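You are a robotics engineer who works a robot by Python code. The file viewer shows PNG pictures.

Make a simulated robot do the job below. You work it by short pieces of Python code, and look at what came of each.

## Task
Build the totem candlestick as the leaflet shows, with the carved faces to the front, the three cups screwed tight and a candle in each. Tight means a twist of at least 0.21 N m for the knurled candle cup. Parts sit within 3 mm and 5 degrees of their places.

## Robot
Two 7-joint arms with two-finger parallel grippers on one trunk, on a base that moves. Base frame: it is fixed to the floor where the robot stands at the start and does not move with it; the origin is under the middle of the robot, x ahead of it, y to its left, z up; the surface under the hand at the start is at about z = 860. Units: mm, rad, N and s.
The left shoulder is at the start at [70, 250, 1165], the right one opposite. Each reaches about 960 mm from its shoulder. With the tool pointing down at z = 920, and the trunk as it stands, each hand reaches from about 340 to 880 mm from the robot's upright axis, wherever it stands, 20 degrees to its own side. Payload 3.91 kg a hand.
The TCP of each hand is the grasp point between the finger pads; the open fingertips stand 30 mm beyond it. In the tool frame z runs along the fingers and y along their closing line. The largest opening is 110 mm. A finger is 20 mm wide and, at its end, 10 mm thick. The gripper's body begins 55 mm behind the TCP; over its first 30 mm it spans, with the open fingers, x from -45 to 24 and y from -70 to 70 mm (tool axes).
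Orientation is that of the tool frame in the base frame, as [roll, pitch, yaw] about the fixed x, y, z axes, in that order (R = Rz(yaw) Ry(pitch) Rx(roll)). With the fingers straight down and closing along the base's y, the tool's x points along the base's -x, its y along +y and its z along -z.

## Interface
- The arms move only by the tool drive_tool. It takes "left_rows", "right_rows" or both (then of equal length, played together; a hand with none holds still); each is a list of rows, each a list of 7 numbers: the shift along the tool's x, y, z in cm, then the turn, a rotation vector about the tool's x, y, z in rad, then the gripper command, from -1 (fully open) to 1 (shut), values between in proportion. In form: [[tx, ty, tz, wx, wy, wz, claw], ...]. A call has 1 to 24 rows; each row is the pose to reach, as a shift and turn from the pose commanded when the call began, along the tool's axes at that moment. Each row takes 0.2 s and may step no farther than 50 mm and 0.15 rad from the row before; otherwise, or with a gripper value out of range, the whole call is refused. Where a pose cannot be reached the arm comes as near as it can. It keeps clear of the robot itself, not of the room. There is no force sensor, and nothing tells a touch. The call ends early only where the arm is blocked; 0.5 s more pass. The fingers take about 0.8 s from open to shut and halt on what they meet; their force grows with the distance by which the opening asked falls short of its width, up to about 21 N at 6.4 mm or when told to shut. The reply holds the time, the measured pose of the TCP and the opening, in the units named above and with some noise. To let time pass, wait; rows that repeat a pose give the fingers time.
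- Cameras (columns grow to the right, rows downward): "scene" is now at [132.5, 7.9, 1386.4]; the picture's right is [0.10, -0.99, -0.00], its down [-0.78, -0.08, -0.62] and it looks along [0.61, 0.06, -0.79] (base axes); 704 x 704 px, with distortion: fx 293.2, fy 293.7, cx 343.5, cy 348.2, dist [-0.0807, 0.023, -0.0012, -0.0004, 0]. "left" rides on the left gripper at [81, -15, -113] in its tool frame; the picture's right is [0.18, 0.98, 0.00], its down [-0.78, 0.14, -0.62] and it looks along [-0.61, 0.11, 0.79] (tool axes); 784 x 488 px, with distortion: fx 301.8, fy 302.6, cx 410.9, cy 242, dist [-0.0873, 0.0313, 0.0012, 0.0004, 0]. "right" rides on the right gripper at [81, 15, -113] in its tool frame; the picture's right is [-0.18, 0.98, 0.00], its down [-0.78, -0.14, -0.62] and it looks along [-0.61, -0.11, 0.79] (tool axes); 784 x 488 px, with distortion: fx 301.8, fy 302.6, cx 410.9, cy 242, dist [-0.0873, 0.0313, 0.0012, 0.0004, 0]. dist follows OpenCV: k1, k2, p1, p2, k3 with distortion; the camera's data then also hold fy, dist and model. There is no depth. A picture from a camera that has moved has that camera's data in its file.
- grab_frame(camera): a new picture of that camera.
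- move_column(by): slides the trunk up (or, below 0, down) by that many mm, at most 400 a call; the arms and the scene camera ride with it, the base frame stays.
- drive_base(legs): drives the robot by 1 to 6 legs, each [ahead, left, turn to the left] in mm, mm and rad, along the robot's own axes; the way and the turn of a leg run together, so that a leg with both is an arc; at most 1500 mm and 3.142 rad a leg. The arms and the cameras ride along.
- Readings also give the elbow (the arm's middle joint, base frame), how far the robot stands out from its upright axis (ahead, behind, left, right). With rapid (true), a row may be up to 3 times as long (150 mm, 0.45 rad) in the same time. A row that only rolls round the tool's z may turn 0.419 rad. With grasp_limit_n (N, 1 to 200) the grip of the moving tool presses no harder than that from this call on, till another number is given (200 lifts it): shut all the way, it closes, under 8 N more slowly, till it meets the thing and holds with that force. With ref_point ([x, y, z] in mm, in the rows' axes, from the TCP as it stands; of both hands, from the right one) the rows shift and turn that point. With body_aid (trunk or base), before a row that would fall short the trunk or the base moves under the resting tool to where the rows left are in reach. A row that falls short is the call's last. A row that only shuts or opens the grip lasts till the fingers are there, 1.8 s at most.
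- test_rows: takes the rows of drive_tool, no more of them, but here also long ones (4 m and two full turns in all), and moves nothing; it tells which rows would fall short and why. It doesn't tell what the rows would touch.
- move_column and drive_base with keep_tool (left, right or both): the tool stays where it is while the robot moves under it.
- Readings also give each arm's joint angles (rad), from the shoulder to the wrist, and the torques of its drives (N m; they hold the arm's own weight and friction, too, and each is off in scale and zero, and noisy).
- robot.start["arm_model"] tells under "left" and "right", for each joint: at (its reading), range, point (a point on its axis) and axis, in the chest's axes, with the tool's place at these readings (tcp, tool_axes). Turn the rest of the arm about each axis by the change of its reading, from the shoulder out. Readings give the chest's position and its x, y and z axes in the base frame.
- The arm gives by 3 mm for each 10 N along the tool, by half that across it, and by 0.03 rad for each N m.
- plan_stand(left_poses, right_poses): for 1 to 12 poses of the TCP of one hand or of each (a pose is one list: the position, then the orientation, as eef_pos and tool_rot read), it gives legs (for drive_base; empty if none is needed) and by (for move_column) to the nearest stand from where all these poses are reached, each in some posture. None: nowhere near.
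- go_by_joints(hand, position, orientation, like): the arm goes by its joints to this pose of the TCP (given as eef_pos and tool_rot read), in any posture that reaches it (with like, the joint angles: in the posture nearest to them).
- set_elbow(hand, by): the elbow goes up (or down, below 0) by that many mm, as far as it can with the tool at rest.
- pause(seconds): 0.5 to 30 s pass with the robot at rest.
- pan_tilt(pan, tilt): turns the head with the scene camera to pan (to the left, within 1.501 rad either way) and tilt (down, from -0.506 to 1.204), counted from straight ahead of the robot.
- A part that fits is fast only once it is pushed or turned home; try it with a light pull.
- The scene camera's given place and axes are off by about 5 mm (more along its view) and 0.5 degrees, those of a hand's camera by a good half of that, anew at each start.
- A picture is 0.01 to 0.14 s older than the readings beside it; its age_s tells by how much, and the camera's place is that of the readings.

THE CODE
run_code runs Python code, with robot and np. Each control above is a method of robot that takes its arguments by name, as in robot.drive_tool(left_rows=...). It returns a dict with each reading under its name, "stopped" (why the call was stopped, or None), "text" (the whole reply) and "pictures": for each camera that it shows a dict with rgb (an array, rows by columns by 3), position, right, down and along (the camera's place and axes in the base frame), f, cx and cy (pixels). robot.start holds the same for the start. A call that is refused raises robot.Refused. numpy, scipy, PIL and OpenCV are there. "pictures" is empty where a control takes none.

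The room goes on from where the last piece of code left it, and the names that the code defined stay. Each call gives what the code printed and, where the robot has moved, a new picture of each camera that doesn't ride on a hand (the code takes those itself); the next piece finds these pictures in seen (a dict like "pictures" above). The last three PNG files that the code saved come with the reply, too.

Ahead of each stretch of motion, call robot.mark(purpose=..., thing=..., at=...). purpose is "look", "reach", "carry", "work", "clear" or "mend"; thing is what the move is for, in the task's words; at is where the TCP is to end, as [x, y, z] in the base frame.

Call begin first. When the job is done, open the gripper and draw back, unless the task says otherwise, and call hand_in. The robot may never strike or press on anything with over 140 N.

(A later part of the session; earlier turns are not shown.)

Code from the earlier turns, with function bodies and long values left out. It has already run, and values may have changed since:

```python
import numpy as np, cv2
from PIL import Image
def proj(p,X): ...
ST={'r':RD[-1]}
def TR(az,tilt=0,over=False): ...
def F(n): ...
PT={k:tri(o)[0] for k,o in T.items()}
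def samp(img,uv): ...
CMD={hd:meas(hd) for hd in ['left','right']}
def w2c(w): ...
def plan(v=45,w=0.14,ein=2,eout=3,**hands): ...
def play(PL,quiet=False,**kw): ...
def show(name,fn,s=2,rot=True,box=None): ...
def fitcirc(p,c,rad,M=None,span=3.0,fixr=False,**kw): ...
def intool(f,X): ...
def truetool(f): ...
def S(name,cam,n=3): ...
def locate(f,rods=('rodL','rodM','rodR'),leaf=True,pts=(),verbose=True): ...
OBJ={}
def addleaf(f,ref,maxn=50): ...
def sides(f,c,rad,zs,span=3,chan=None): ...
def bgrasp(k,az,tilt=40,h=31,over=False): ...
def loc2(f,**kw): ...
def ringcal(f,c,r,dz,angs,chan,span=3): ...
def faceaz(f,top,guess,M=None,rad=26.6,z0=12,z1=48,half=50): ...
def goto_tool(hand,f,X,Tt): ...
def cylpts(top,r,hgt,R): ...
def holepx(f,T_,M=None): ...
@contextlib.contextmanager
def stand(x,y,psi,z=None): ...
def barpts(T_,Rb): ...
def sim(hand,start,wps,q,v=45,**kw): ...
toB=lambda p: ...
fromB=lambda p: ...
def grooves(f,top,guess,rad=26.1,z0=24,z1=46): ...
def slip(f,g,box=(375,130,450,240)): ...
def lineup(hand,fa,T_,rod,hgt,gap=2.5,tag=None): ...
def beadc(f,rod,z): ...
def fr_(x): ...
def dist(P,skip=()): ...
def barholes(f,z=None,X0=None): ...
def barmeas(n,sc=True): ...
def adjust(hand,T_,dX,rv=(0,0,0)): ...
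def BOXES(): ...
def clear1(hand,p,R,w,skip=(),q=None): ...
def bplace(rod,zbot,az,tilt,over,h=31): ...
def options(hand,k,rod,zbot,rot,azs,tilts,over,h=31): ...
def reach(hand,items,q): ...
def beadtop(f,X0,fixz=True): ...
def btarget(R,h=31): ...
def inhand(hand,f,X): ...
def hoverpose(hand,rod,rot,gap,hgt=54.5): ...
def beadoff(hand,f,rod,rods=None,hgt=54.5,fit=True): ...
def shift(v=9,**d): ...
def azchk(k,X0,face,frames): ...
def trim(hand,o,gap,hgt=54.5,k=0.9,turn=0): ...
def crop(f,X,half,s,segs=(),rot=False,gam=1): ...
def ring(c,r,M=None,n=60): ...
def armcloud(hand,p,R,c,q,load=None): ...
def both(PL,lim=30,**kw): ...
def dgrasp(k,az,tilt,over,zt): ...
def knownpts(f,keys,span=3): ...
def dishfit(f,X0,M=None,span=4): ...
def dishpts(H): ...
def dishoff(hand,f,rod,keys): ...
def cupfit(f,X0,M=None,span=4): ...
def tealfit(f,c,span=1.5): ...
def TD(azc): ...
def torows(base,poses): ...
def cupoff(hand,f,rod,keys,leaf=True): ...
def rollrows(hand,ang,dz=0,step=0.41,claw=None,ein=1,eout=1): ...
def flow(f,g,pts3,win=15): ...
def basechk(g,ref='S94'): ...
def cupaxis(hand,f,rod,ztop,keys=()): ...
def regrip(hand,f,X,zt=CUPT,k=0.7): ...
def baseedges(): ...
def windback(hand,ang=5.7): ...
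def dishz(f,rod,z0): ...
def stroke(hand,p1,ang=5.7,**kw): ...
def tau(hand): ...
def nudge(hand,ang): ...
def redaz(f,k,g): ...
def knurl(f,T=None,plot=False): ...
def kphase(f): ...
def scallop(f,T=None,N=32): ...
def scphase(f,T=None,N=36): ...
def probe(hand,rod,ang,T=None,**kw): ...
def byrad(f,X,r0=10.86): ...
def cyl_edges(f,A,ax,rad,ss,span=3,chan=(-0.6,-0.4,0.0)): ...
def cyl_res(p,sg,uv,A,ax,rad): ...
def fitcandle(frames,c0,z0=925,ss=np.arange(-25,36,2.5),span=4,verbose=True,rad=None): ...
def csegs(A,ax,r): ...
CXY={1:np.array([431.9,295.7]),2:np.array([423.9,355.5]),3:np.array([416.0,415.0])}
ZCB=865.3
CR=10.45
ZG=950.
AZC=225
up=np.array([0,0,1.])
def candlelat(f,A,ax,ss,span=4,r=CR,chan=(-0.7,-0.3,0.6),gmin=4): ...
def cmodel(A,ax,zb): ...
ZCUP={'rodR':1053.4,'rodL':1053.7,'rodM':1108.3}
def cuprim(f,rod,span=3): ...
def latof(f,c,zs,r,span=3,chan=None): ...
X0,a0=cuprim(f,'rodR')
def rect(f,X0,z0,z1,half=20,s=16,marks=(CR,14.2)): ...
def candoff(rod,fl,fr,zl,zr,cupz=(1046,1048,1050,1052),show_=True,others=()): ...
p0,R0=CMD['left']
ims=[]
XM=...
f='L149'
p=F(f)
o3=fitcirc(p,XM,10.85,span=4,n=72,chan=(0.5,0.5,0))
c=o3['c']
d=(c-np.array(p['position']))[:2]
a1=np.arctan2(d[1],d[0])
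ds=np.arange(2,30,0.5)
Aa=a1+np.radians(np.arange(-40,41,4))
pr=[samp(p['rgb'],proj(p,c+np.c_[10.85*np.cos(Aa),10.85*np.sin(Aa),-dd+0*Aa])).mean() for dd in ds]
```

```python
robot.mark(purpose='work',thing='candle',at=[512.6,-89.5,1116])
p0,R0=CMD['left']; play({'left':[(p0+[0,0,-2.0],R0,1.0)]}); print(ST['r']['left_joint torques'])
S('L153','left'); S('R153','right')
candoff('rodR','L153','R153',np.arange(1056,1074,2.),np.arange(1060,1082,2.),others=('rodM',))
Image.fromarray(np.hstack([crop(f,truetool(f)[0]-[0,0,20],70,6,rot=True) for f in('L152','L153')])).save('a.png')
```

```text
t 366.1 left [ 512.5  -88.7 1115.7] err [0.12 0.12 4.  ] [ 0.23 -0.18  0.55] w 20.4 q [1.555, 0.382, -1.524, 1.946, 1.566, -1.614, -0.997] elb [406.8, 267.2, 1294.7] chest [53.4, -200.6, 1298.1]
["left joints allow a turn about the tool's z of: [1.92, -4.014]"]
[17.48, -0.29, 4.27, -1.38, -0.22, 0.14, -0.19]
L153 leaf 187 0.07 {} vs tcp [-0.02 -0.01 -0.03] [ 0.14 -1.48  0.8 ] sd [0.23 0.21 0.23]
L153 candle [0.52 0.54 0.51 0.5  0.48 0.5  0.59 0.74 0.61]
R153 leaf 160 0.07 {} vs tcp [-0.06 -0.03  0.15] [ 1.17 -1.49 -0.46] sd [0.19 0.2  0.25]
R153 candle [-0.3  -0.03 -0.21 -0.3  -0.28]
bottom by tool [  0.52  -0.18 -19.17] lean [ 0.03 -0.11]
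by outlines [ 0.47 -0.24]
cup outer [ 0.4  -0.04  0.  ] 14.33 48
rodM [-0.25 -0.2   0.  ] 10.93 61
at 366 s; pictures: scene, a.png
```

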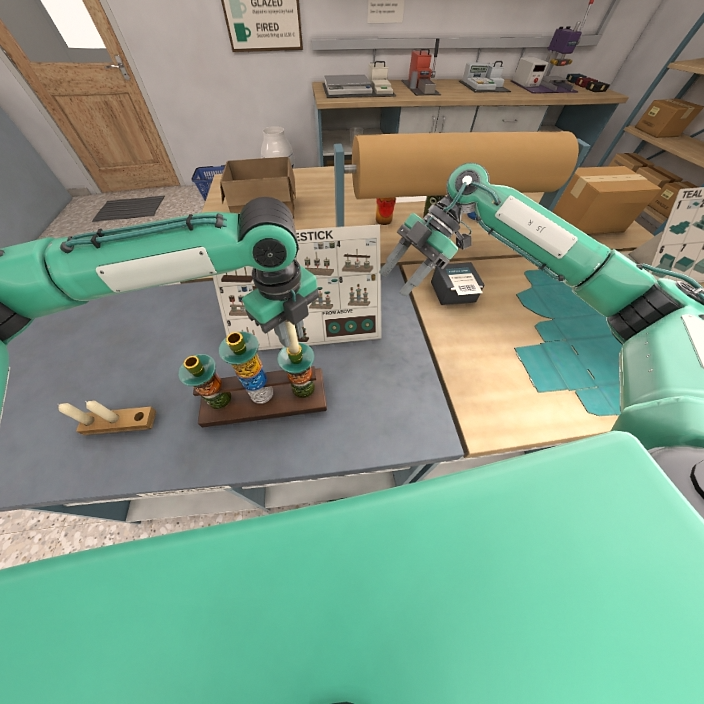

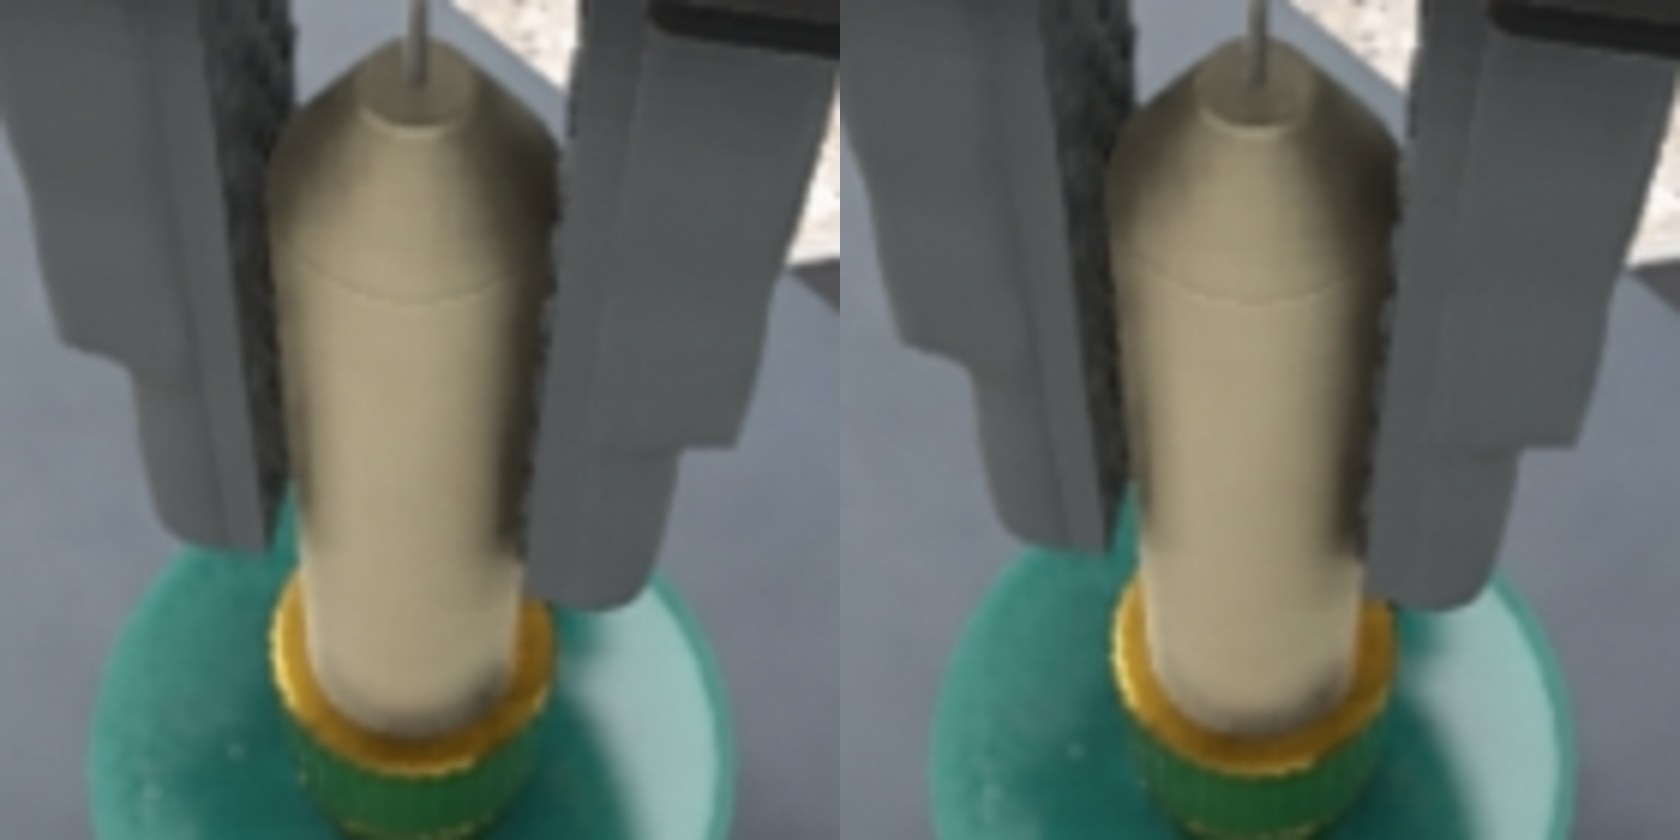

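```python
p0,R0=CMD['left']
robot.mark(purpose='clear',thing='candle',at=[512.6,-89.5,1116])
play({'left':[(p0+[0,0,4.0],R0,w2c(46))]},quiet=True); print(ST['r']['left_gripper_width'],ST['r']['left_joint torques'])
S('L154','left'); S('R154','right')
OBJ['candleR']=(PT['rodR top'][:2].copy(),10.5,1034,1146)
p0,R0=CMD['left']; BL=np.array([-1.7,-1.8,-0.6]); pg=np.r_[CXY[2],ZG]-BL
PL=plan(v=45,w=0.14,ein=2,eout=3,left=[(p0+[0,0,95],R0,w2c(46),30),(np.r_[pg[:2]+[18,-90],1165],TR(AZC),w2c(44),130),(pg+[0,0,90],TR(AZC),w2c(44),30),(pg,TR(AZC),w2c(40))])
for p,R,c in PL['left']: print(p.round(1))
ok=both(PL,lim=40)
Image.fromarray(np.hstack([crop(f,truetool(f)[0]-[0,0,20],70,6,rot=True) for f in('L153','L154')])).save('a.png')
```

```text
46.1 [22.23, 0.21, 8.71, -1.45, -0.16, 0.03, -0.21]
[ 512.4  -88.8 1130.3]
[ 512.4  -88.8 1159.6]
[ 511.1  -82.1 1201.7]
[ 503.1  -40.6 1204.5]
[ 494.8    2.1 1199. ]
[ 486.6   44.9 1193.5]
[ 478.3   87.6 1188.1]
[ 470.1  130.3 1182.6]
[ 461.8  172.9 1176.1]
[ 453.7  214.7 1165.7]
[ 445.9  254.7 1149.7]
[ 438.9  290.8 1126. ]
[ 433.2  319.2 1093.3]
[ 428.2  344.4 1057.8]
[ 425.6  357.1 1016.4]
[425.6 357.3 983.5]
[425.6 357.3 961.6]
[425.6 357.3 950.6]
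left ik err 0.0 q [ 1.25  1.33 -1.62  1.86  1.39 -1.25 -2.02] elbow [  90.  456. 1262.] | finger-candle2 10@16, finger-candleR 10@2, finger-candle3 15@15, body-candle2 26@17, body-candle3 26@17, body-candleR 30@0, finger-dish3M 31@0, finger-rack 34@17, finger-cup2R 38@0
arms apart 168 @ 0 | 18 every row is in reach
at 367 s; pictures: scene, a.png
```

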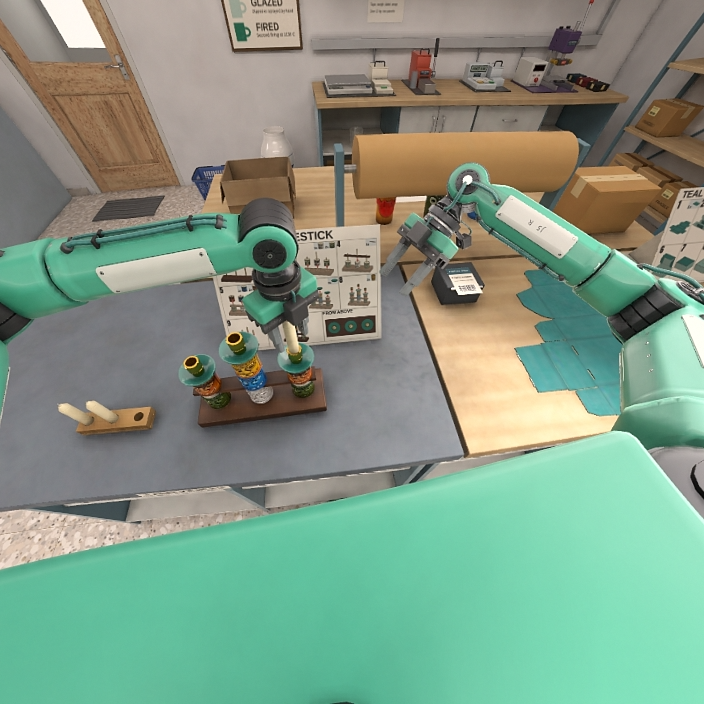

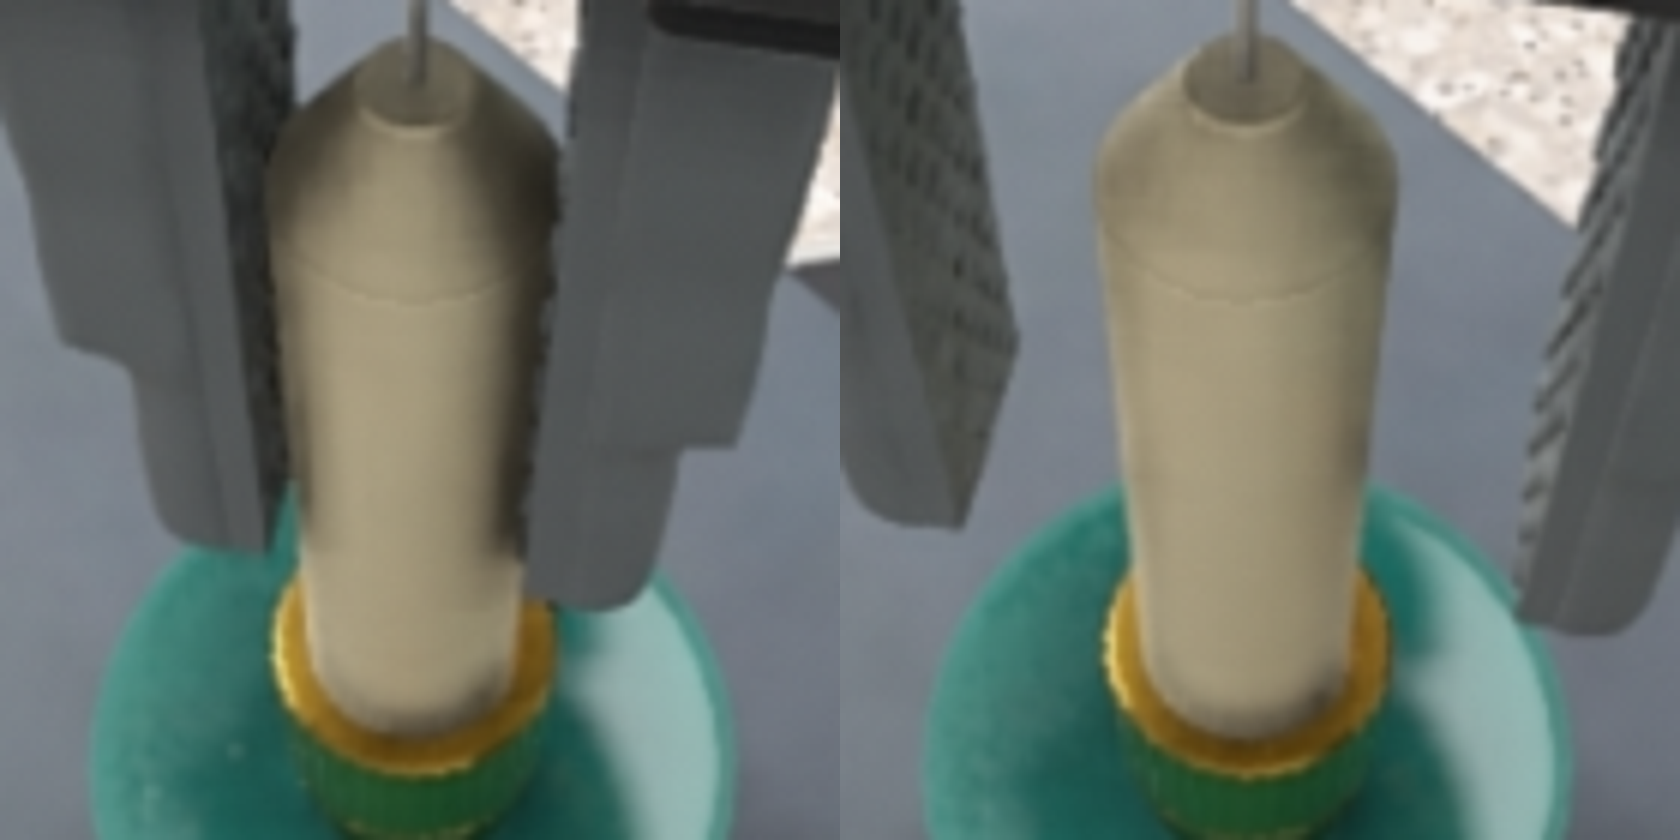

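```python
if ok:
    robot.mark(purpose='reach',thing='candle',at=[424,355.5,950])
    play(PL)
    S('L155','left'); S('S155','scene'); S('R155','right'); f='L155'; locate(f,rods=())
    A=np.r_[CXY[2],925.]; print(intool(f,np.r_[CXY[2],970.3]),intool(f,np.r_[CXY[2],868]))
    for s,e in candlelat(f,A,up,np.arange(-35,34,4.)): print(dict(zip(s.tolist(),e.round(2).tolist())))
    sg=cmodel(A,up,ZCB)+cmodel(np.r_[CXY[3],925.],up,ZCB)+[ring(np.r_[CXY[1],884.3],11.5)]
    Image.fromarray(np.hstack([crop(f,A,75,6,segs=sg,rot=True),crop(f,np.r_[CXY[3],935.],75,6,segs=sg,rot=True)])).save('a.png')
    t,Rt=truetool(f); print('lean',np.degrees(Rt[:2,2]),'cmd-true',CMD['left'][0]-t)
```

```text
t 371.7 left [423.1 355.1 950.1] err [-2.5 -2.2 -0.5] [-0.06 -0.15  0.44] w 41.0 q [1.288, 1.347, -1.646, 1.885, 1.393, -1.253, -1.993] elb [83.3, 454.6, 1256.3] chest [52.6, -198.3, 1291.4]
["left joints allow a turn about the tool's z of: [0.873, -4.887]"]
L155 leaf 0  {} vs tcp [ 0.01  0.   -0.02] [ 0.34 -0.51 -0.12] sd [0.83 0.9  0.78]
[  0.99  -0.21 -20.32] [ 0.88 -0.47 81.98]
{-35.0: -1.34, -31.0: -1.44}
{-35.0: 1.09, -31.0: 1.28, -27.0: 1.2, -7.0: -1.08, -3.0: 1.84, 1.0: 1.17, 5.0: 0.79, 9.0: 1.28, 13.0: 0.88, 17.0: 0.71, 21.0: 0.65, 25.0: 0.42, 29.0: -1.11}
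lean [ 0.14 -0.06] cmd-true [2.19 2.68 0.62]
at 372 s; pictures: scene, a.png
```

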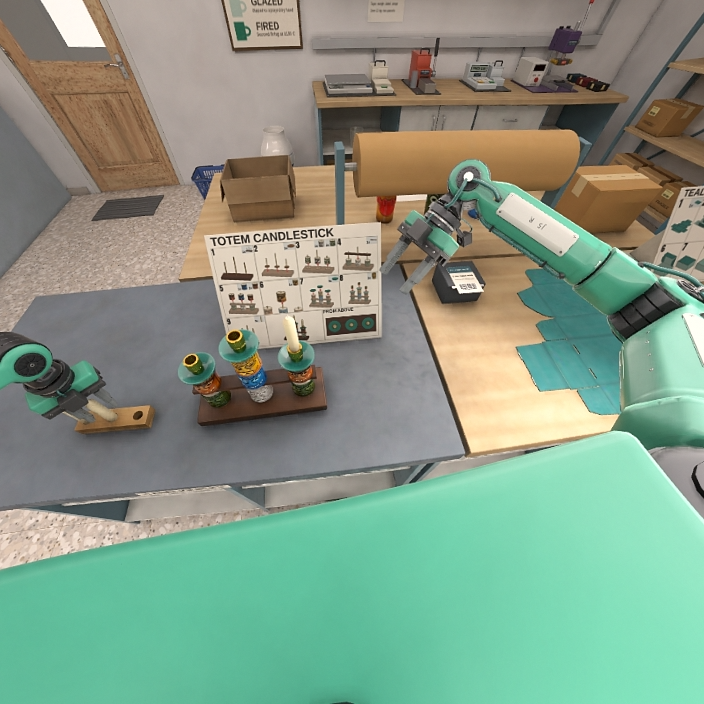

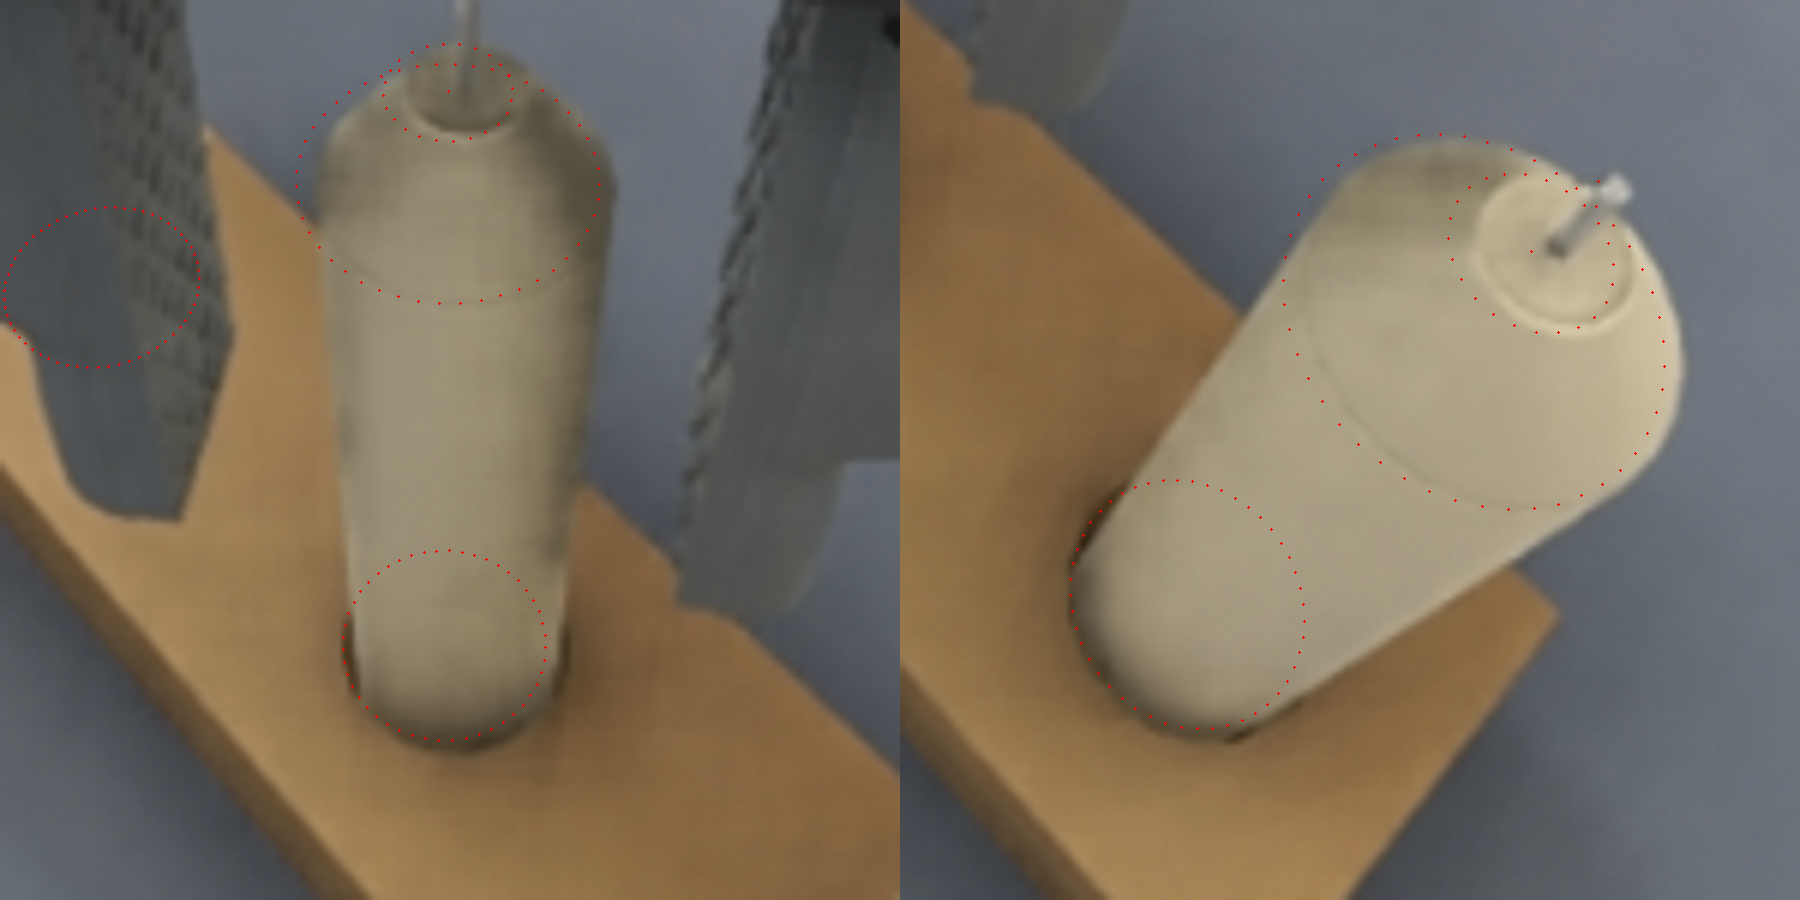

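```python
p0,R0=CMD['left']; p1=p0+R0@np.array([0.7,-1.4,0])
play({'left':[(p1,R0,w2c(30)),(p1,R0,1.0)]})
S('L156','left'); f='L156'; locate(f,rods=())
t,Rt=truetool(f); H=inhand('left',f,t+Rt@np.array([0.3,0,82.]))
T0=np.array([0,0,20.]); Image.fromarray(np.hstack([crop(g,truetool(g)[0]+truetool(g)[1]@T0,75,6,rot=True) for g in('L148','L156')])).save('a.png')
p0,R0=CMD['left']; load=cylpts(np.array([0,0,-29.]),10.5,111,TR(AZC))
hp=np.r_[PT['rodL top'][:2],ZCUP['rodL']+82.2+9]-np.array([-1.0,-2.6,0.]); hR=TR(AZC)
PL=plan(v=45,w=0.14,ein=3,eout=3,left=[(p0+[0,0,140],R0,None,85),(hp+[-10,50,30],hR,None,70),(hp+[0,0,18],hR,None,20),(hp,hR)])
for p,R,c in PL['left']: print(p.round(1))
ok=both(PL,lim=40,left=dict(load=load,skip=('candle2',)))
```

```text
t 373.0 left [423.4 358.  950. ] err [-1.71 -0.78 -0.6 ] [-0.14 -0.47  0.38] w 20.0 q [1.285, 1.353, -1.644, 1.885, 1.395, -1.246, -2.0] elb [78.7, 455.3, 1257.0] chest [52.5, -198.2, 1291.4]
["left joints allow a turn about the tool's z of: [0.873, -4.887]"]
L156 leaf 0  {} vs tcp [-0.01 -0.01  0.01] [ 0.   -0.71 -0.05] sd [0.77 1.02 0.77]
[425.1 358.8 960.7]
[425.1 358.8 981. ]
[ 425.1  358.7 1011.4]
[ 426.6  352.1 1051.2]
[ 431.   333.1 1086.4]
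[ 438.   303.1 1112.4]
[ 446.2  267.3 1129.4]
[ 454.6  230.9 1144.9]
[ 463.1  194.  1159.4]
[ 471.6  155.8 1169.3]
[ 477.7  126.4 1166.7]
[ 480.7  111.1 1154.9]
[ 481.   110.  1144.9]
left ik err 0.0 q [ 1.59  0.89 -1.47  2.09  1.64 -1.66 -1.36] elbow [ 263.  407. 1299.] | load-rack -14@0, load-cup2L 9@12, load-table 13@0, finger-candle3 26@0, body-candle3 29@0, load-dish2L 36@12, load-candle3 36@0, load-rodL 36@12, finger-rack 38@0
arms apart 345 @ 12 | 13 every row is in reach
at 373 s; pictures: scene, a.png
```

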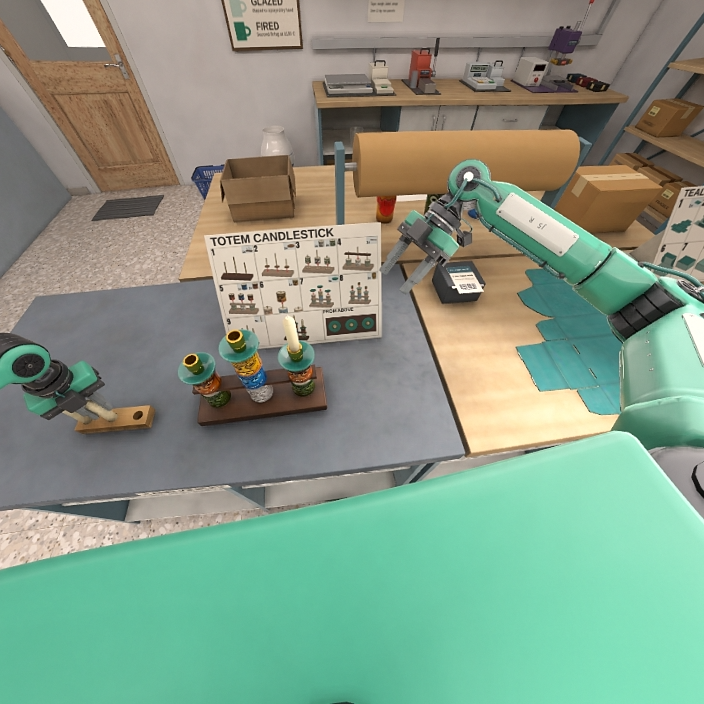

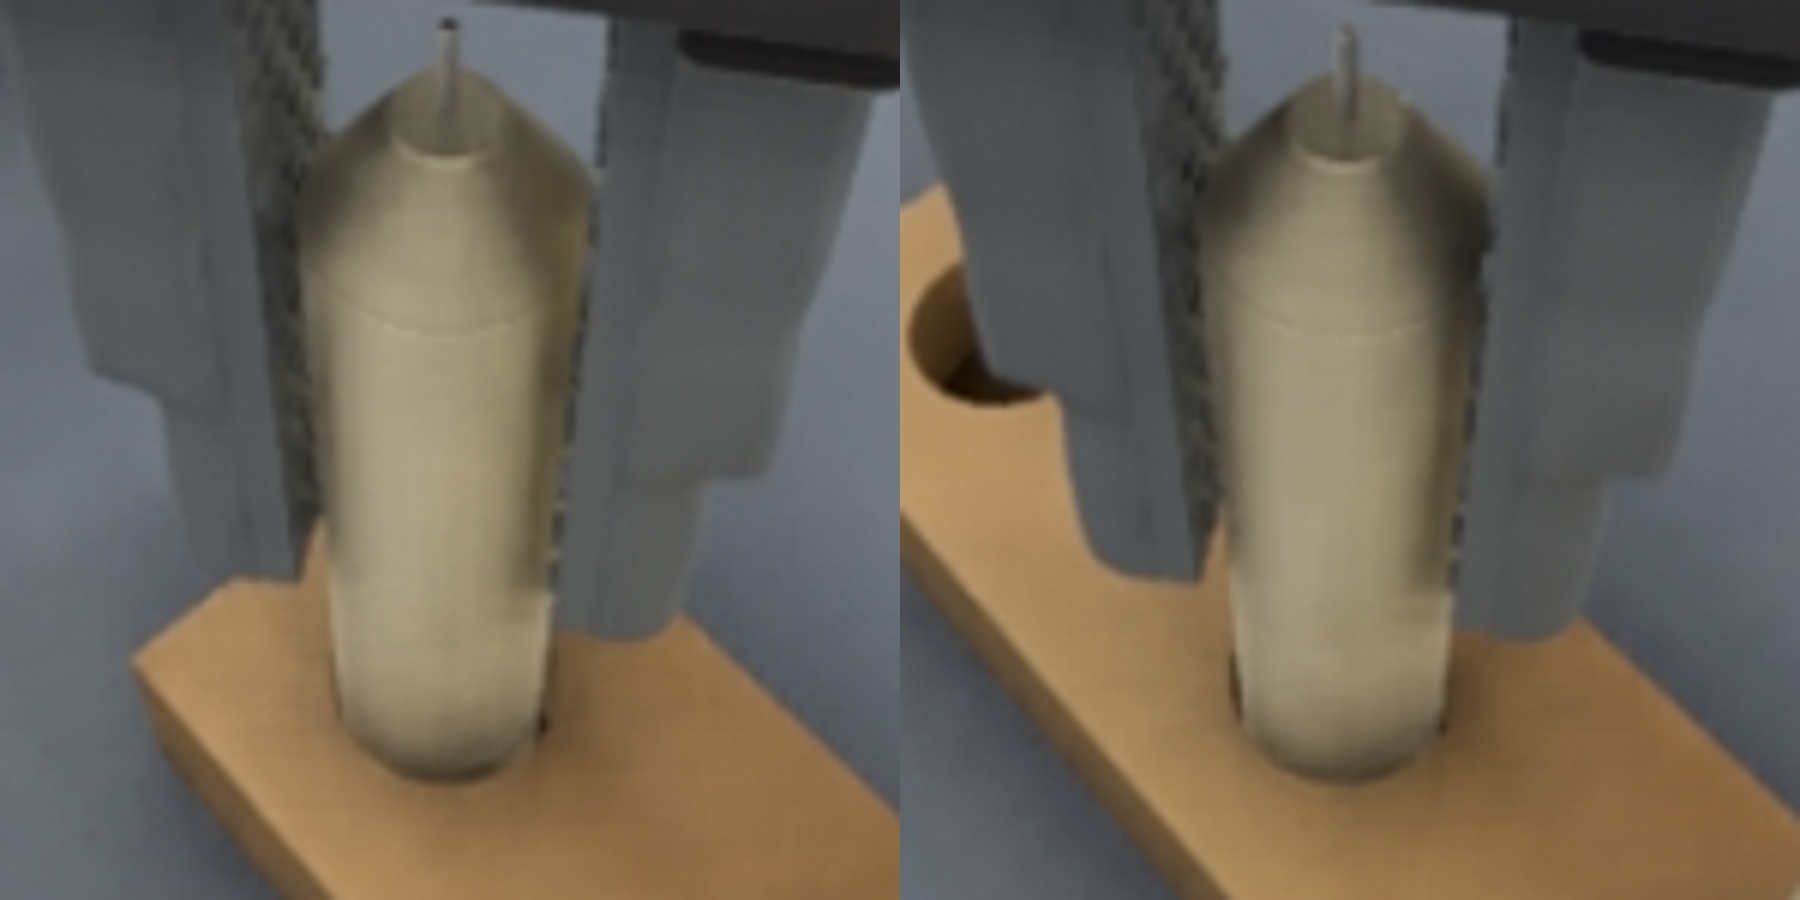

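```python
H['T']=np.array([0.5,0,82.5])
if ok:
    robot.mark(purpose='carry',thing='candle',at=[480,107.4,1145])
    play(PL); del OBJ['candle2']
    S('L157','left'); S('R157','right'); S('S157','scene')
    candoff('rodL','L157','R157',np.arange(1068,1100,3.),np.arange(1085,1110,2.),others=('rodM',)); locate('S157',rods=())
    X0=np.r_[PT['rodL top'][:2],ZCUP['rodL']]
    f='L157'; _,a0=cuprim(f,'rodL'); o1=fitcirc(F(f),X0,10.85,span=2,angs=a0+np.arange(-75,76,4),chan=(0.5,0.5,0),fixr=True); print('inner',(o1['c']-X0).round(2),o1['n'],o1['rms'])
    t,Rt=truetool(f); B=t+Rt@H['T']; o4=fitcirc(F(f),B,CR,span=4,angs=a0+np.arange(-80,81,4),chan=(0,0,-1)); print('bottom edge',(o4['c']-X0).round(2),o4['r'],o4['n'],'in tool',intool(f,o4['c']))
    t,Rt=truetool('L149'); B=t+Rt@H['T']; o4=fitcirc(F('L149'),B,CR,span=4,angs=a0+np.arange(-80,81,4),chan=(0,0,-1)); print('first candle',o4['r'],'in tool',intool('L149',o4['c']))
    Image.fromarray(np.hstack([rect(f,X0,1025,1115,s=11) for f in('L157','R157','S157')])).save('a.png'); show('L157','b.png',1.5)
```

```text
t 376.0 left [ 479.3  108.7 1144.8] err [-1.67 -1.32 -0.1 ] [-0.06 -0.06  0.38] w 20.0 q [1.543, 0.897, -1.428, 2.114, 1.614, -1.679, -1.344] elb [260.4, 408.1, 1297.9] chest [53.7, -200.5, 1300.1]
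["left joints allow a turn about the tool's z of: [1.571, -4.363]"]
L157 leaf 255 0.07 {} vs tcp [-0.06 -0.08 -0.04] [ 0.71 -0.59  0.12] sd [0.29 0.19 0.25]
L157 candle [ 0.07  0.11 -0.02 -0.04  0.03  0.1   0.03 -0.02 -0.02  0.13  0.08]
R157 leaf 158 0.06 {} vs tcp [ 0.03 -0.02  0.02] [ 0.95  0.04 -0.46] sd [0.16 0.19 0.23]
R157 candle [ 2.36 -1.31 -0.35]
bottom by tool [0.72 0.77 8.73] lean [ 0.33 -0.02]
by outlines [0.25 0.31]
cup outer [0.48 0.22 0.  ] 14.35 52
rodM [ 0.03 -0.23  0.  ] 10.63 60
S157 leaf 50 0.05 {} vs tcp [ 0.   -0.    0.01] [ 0.03  0.1  -0.04] sd [0.24 0.23 0.25]
inner [-0.06  0.03  0.  ] 38 0.13307653179963952
bottom edge [0.18 0.24 8.73] 10.580189749670565 41 in tool [-0.25 -0.01 82.5 ]
first candle 10.560192424837457 in tool [-0.61  0.28 82.49]
at 376 s; pictures: scene, a.png, b.png
```

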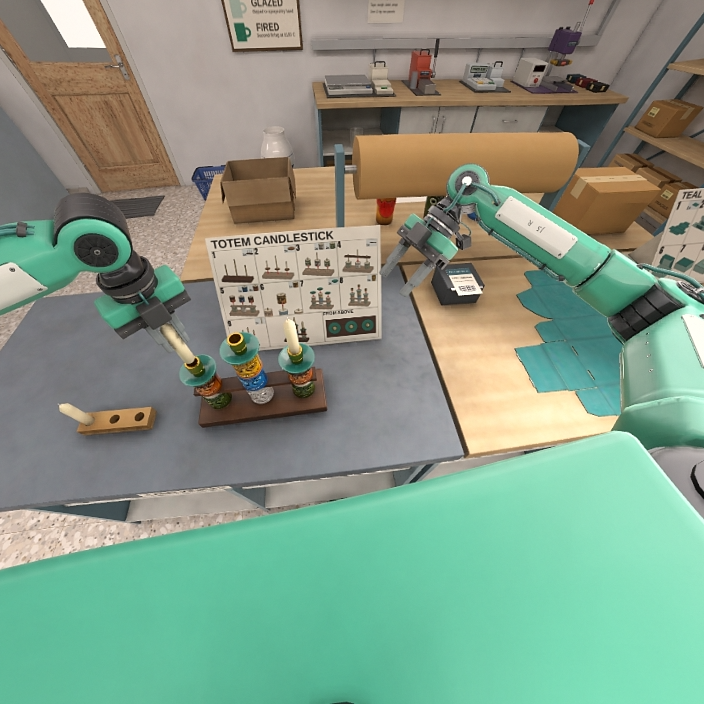

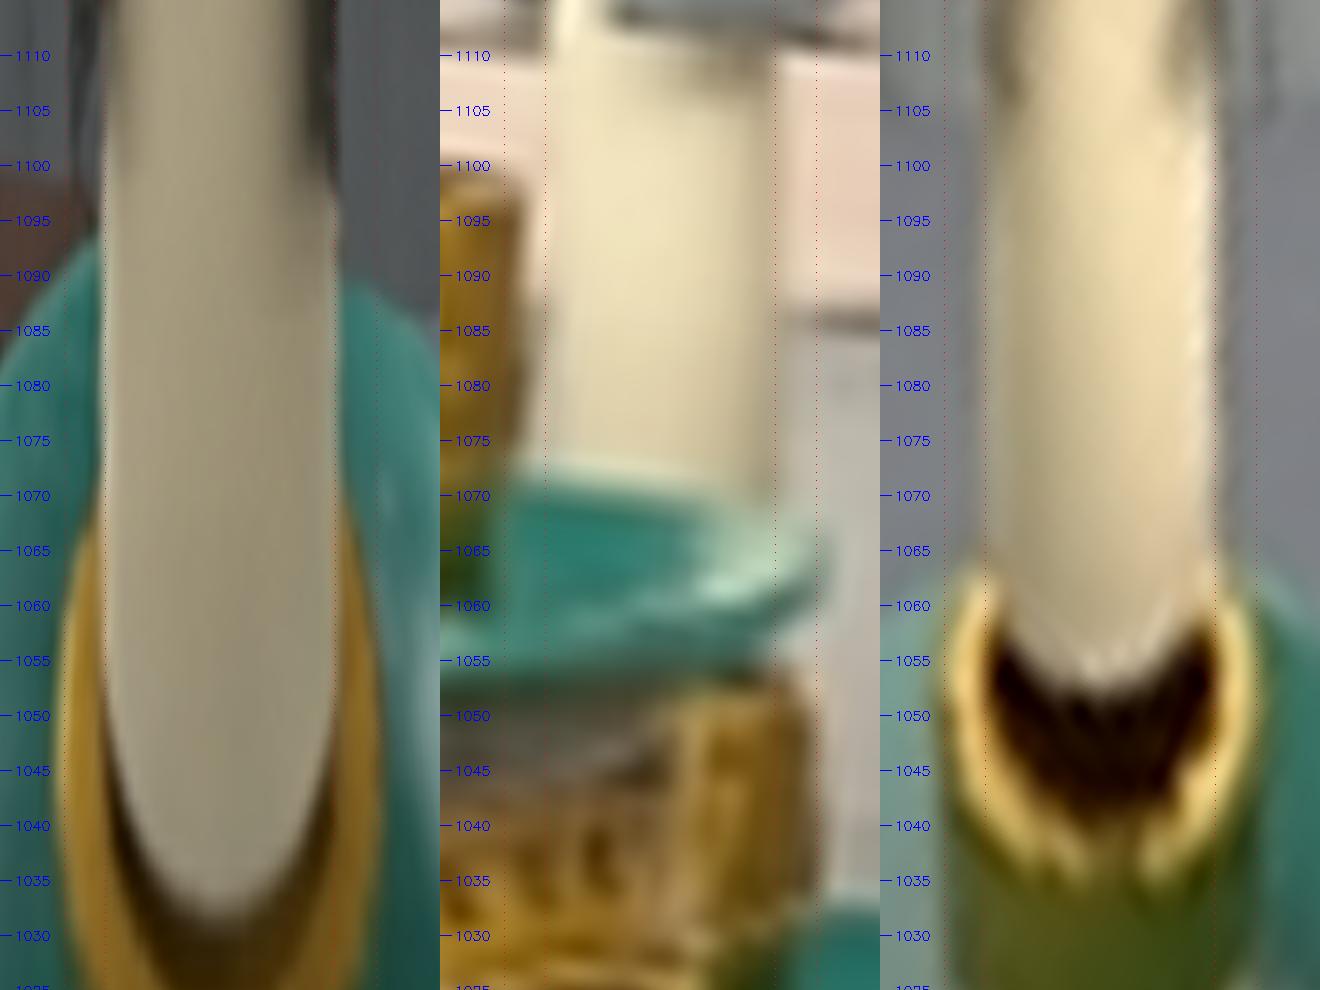

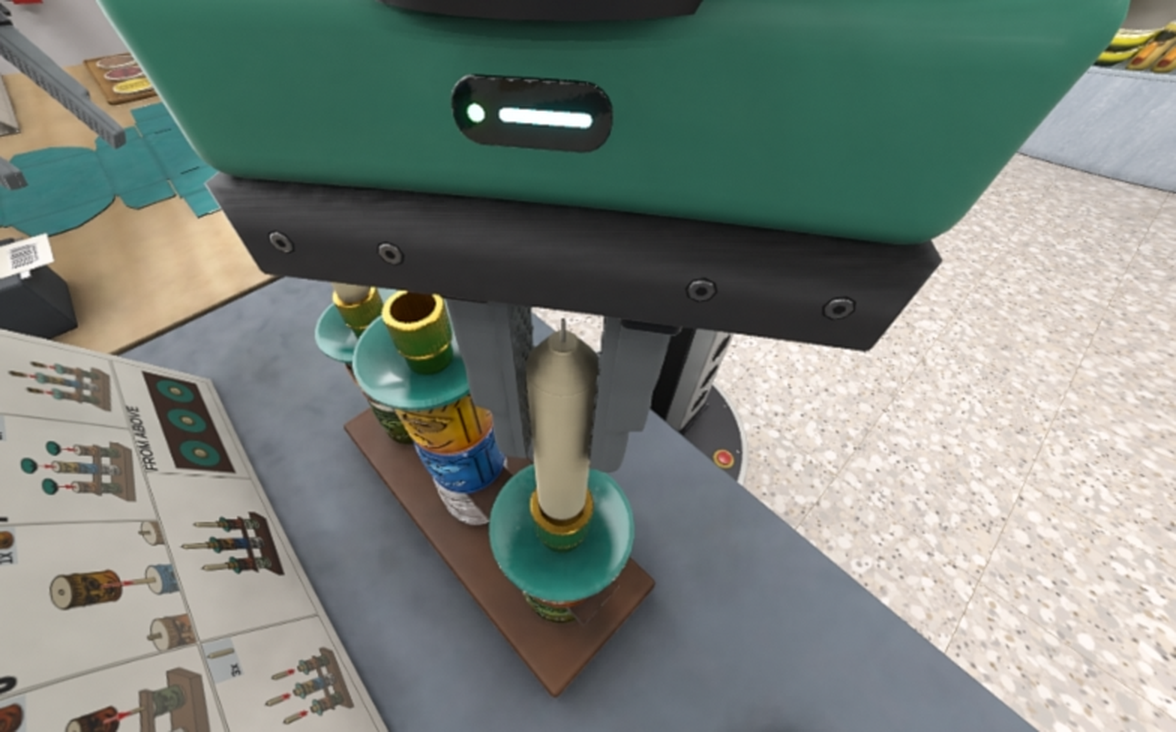

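```python
H['T']=np.array([0.6,-0.15,82.5])
p0,R0=CMD['left']; print(ST['r']['left_joint torques']); d=np.array([-0.6,-0.8,0])
robot.mark(purpose='carry',thing='candle',at=[480,107.4,1116])
play({'left':[(p0+d*k+[0,0,-z],R0,1.0) for k,z in((0.6,2.5),(1,6.5),(1,10),(1,12.7))]}); print(ST['r']['left_joint torques'])
S('L158','left'); S('R158','right')
off=candoff('rodL','L158',None,np.arange(1066,1088,3.),None,others=('rodM',))
Image.fromarray(np.hstack([crop(g,truetool(g)[0]+truetool(g)[1]@T0,75,6,rot=True) for g in('L157','L158')])).save('a.png')
```

```text
[18.93, 0.59, 8.32, -1.02, -0.08, 0.04, -0.2]
t 377.6 left [ 478.6  107.2 1131.2] err [-1.77 -2.02 -1.  ] [-0.06 -0.06  0.38] w 20.0 q [1.522, 0.895, -1.438, 2.117, 1.59, -1.663, -1.342] elb [259.5, 408.6, 1289.6] chest [53.6, -200.7, 1300.1]
["left joints allow a turn about the tool's z of: [1.571, -4.363]"]
[19.28, 0.37, 8.72, -1.51, -0.07, 0.05, -0.11]
L158 leaf 270 0.07 {} vs tcp [-0.04 -0.04 -0.07] [ 1.21 -0.39  1.16] sd [0.26 0.18 0.25]
L158 candle [0.34 0.38 0.48 0.45 0.39 0.39 0.53 0.47]
bottom by tool [ 0.32 -0.24 -3.83] lean [ 0.37 -0.05]
cup outer [0.34 0.34 0.  ] 14.33 53
rodM [ 0.01 -0.11  0.  ] 10.59 33
at 378 s; pictures: scene, a.png
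```

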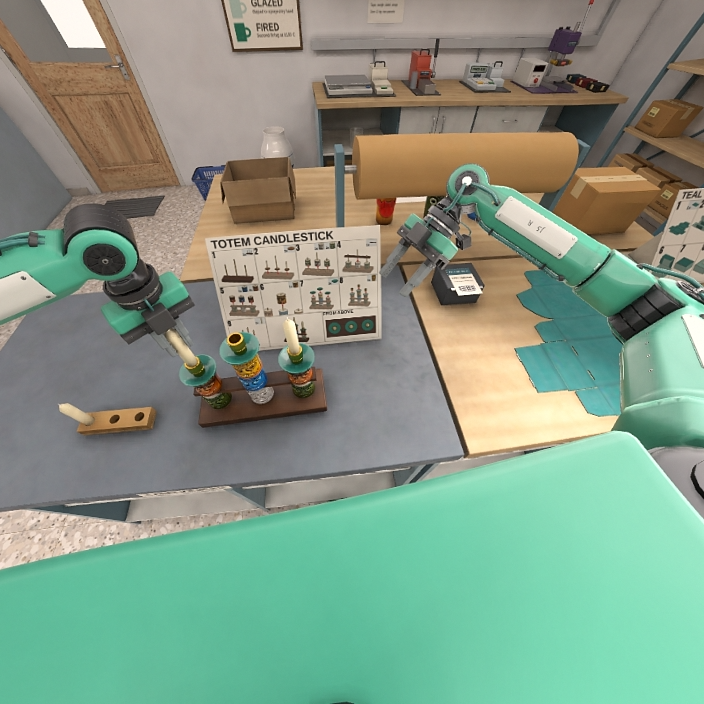

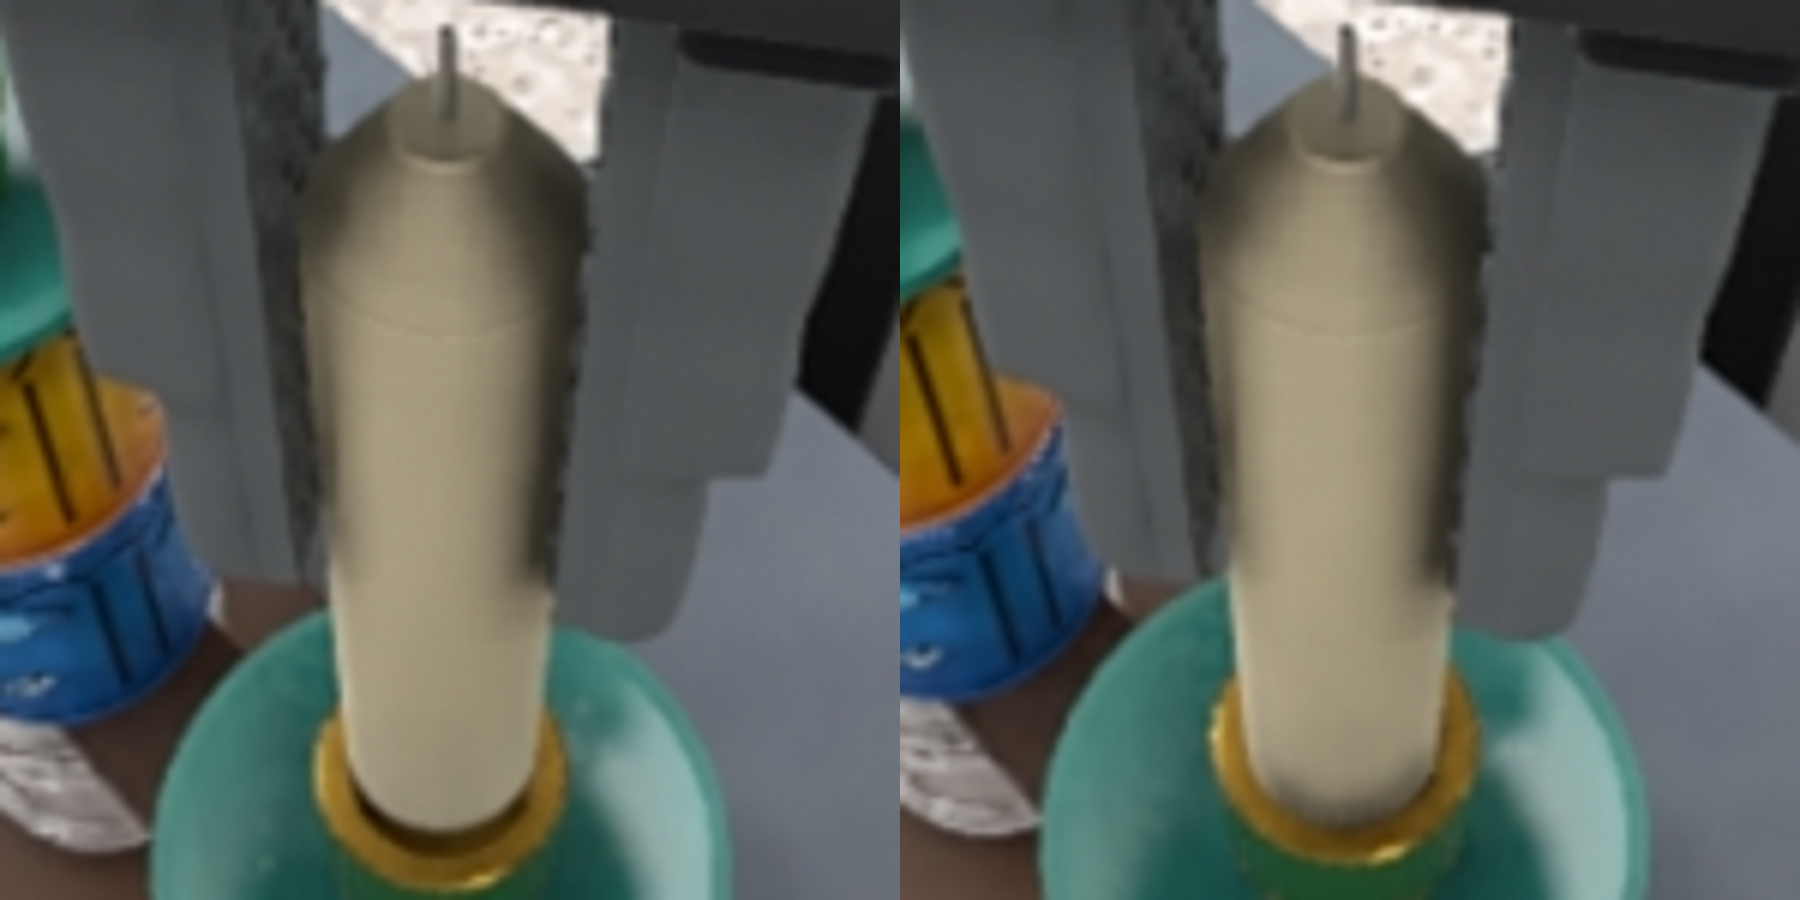

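```python
robot.mark(purpose='carry',thing='candle',at=[480,107.4,1116])
shift(v=7,left=[-0.2,0.2,-(19.3-3.83)-3.2]); print(ST['r']['left_joint torques'])
S('L159','left'); S('R159','right')
off=candoff('rodL','L159',None,np.arange(1056,1074,2.),None)
Image.fromarray(np.hstack([crop(g,truetool(g)[0]+truetool(g)[1]@T0,75,6,rot=True) for g in('L153','L159')])).save('a.png')
```

```text
t 378.7 left [ 478.2  107.1 1117.3] err [-1.97 -2.32  3.77] [-0.02 -0.27  0.44] w 20.0 q [1.494, 0.897, -1.45, 2.121, 1.555, -1.642, -1.344] elb [261.7, 410.1, 1280.5] chest [51.3, -200.1, 1299.3]
["left joints allow a turn about the tool's z of: [1.571, -4.363]"]
[13.46, 0.24, 4.73, -1.0, -0.08, 0.3, -0.25]
L159 leaf 270 0.06 {} vs tcp [ 0.01 -0.03 -0.13] [ 0.93 -0.38  0.06] sd [0.23 0.17 0.23]
L159 candle [-0.29 -0.19 -0.13 -0.17 -0.21 -0.24 -0.19 -0.08 -0.12]
bottom by tool [ -0.19  -0.08 -18.87] lean [ 0.18 -0.14]
cup outer [0.2  0.46 0.  ] 14.46 52
at 379 s; pictures: scene, a.png
```

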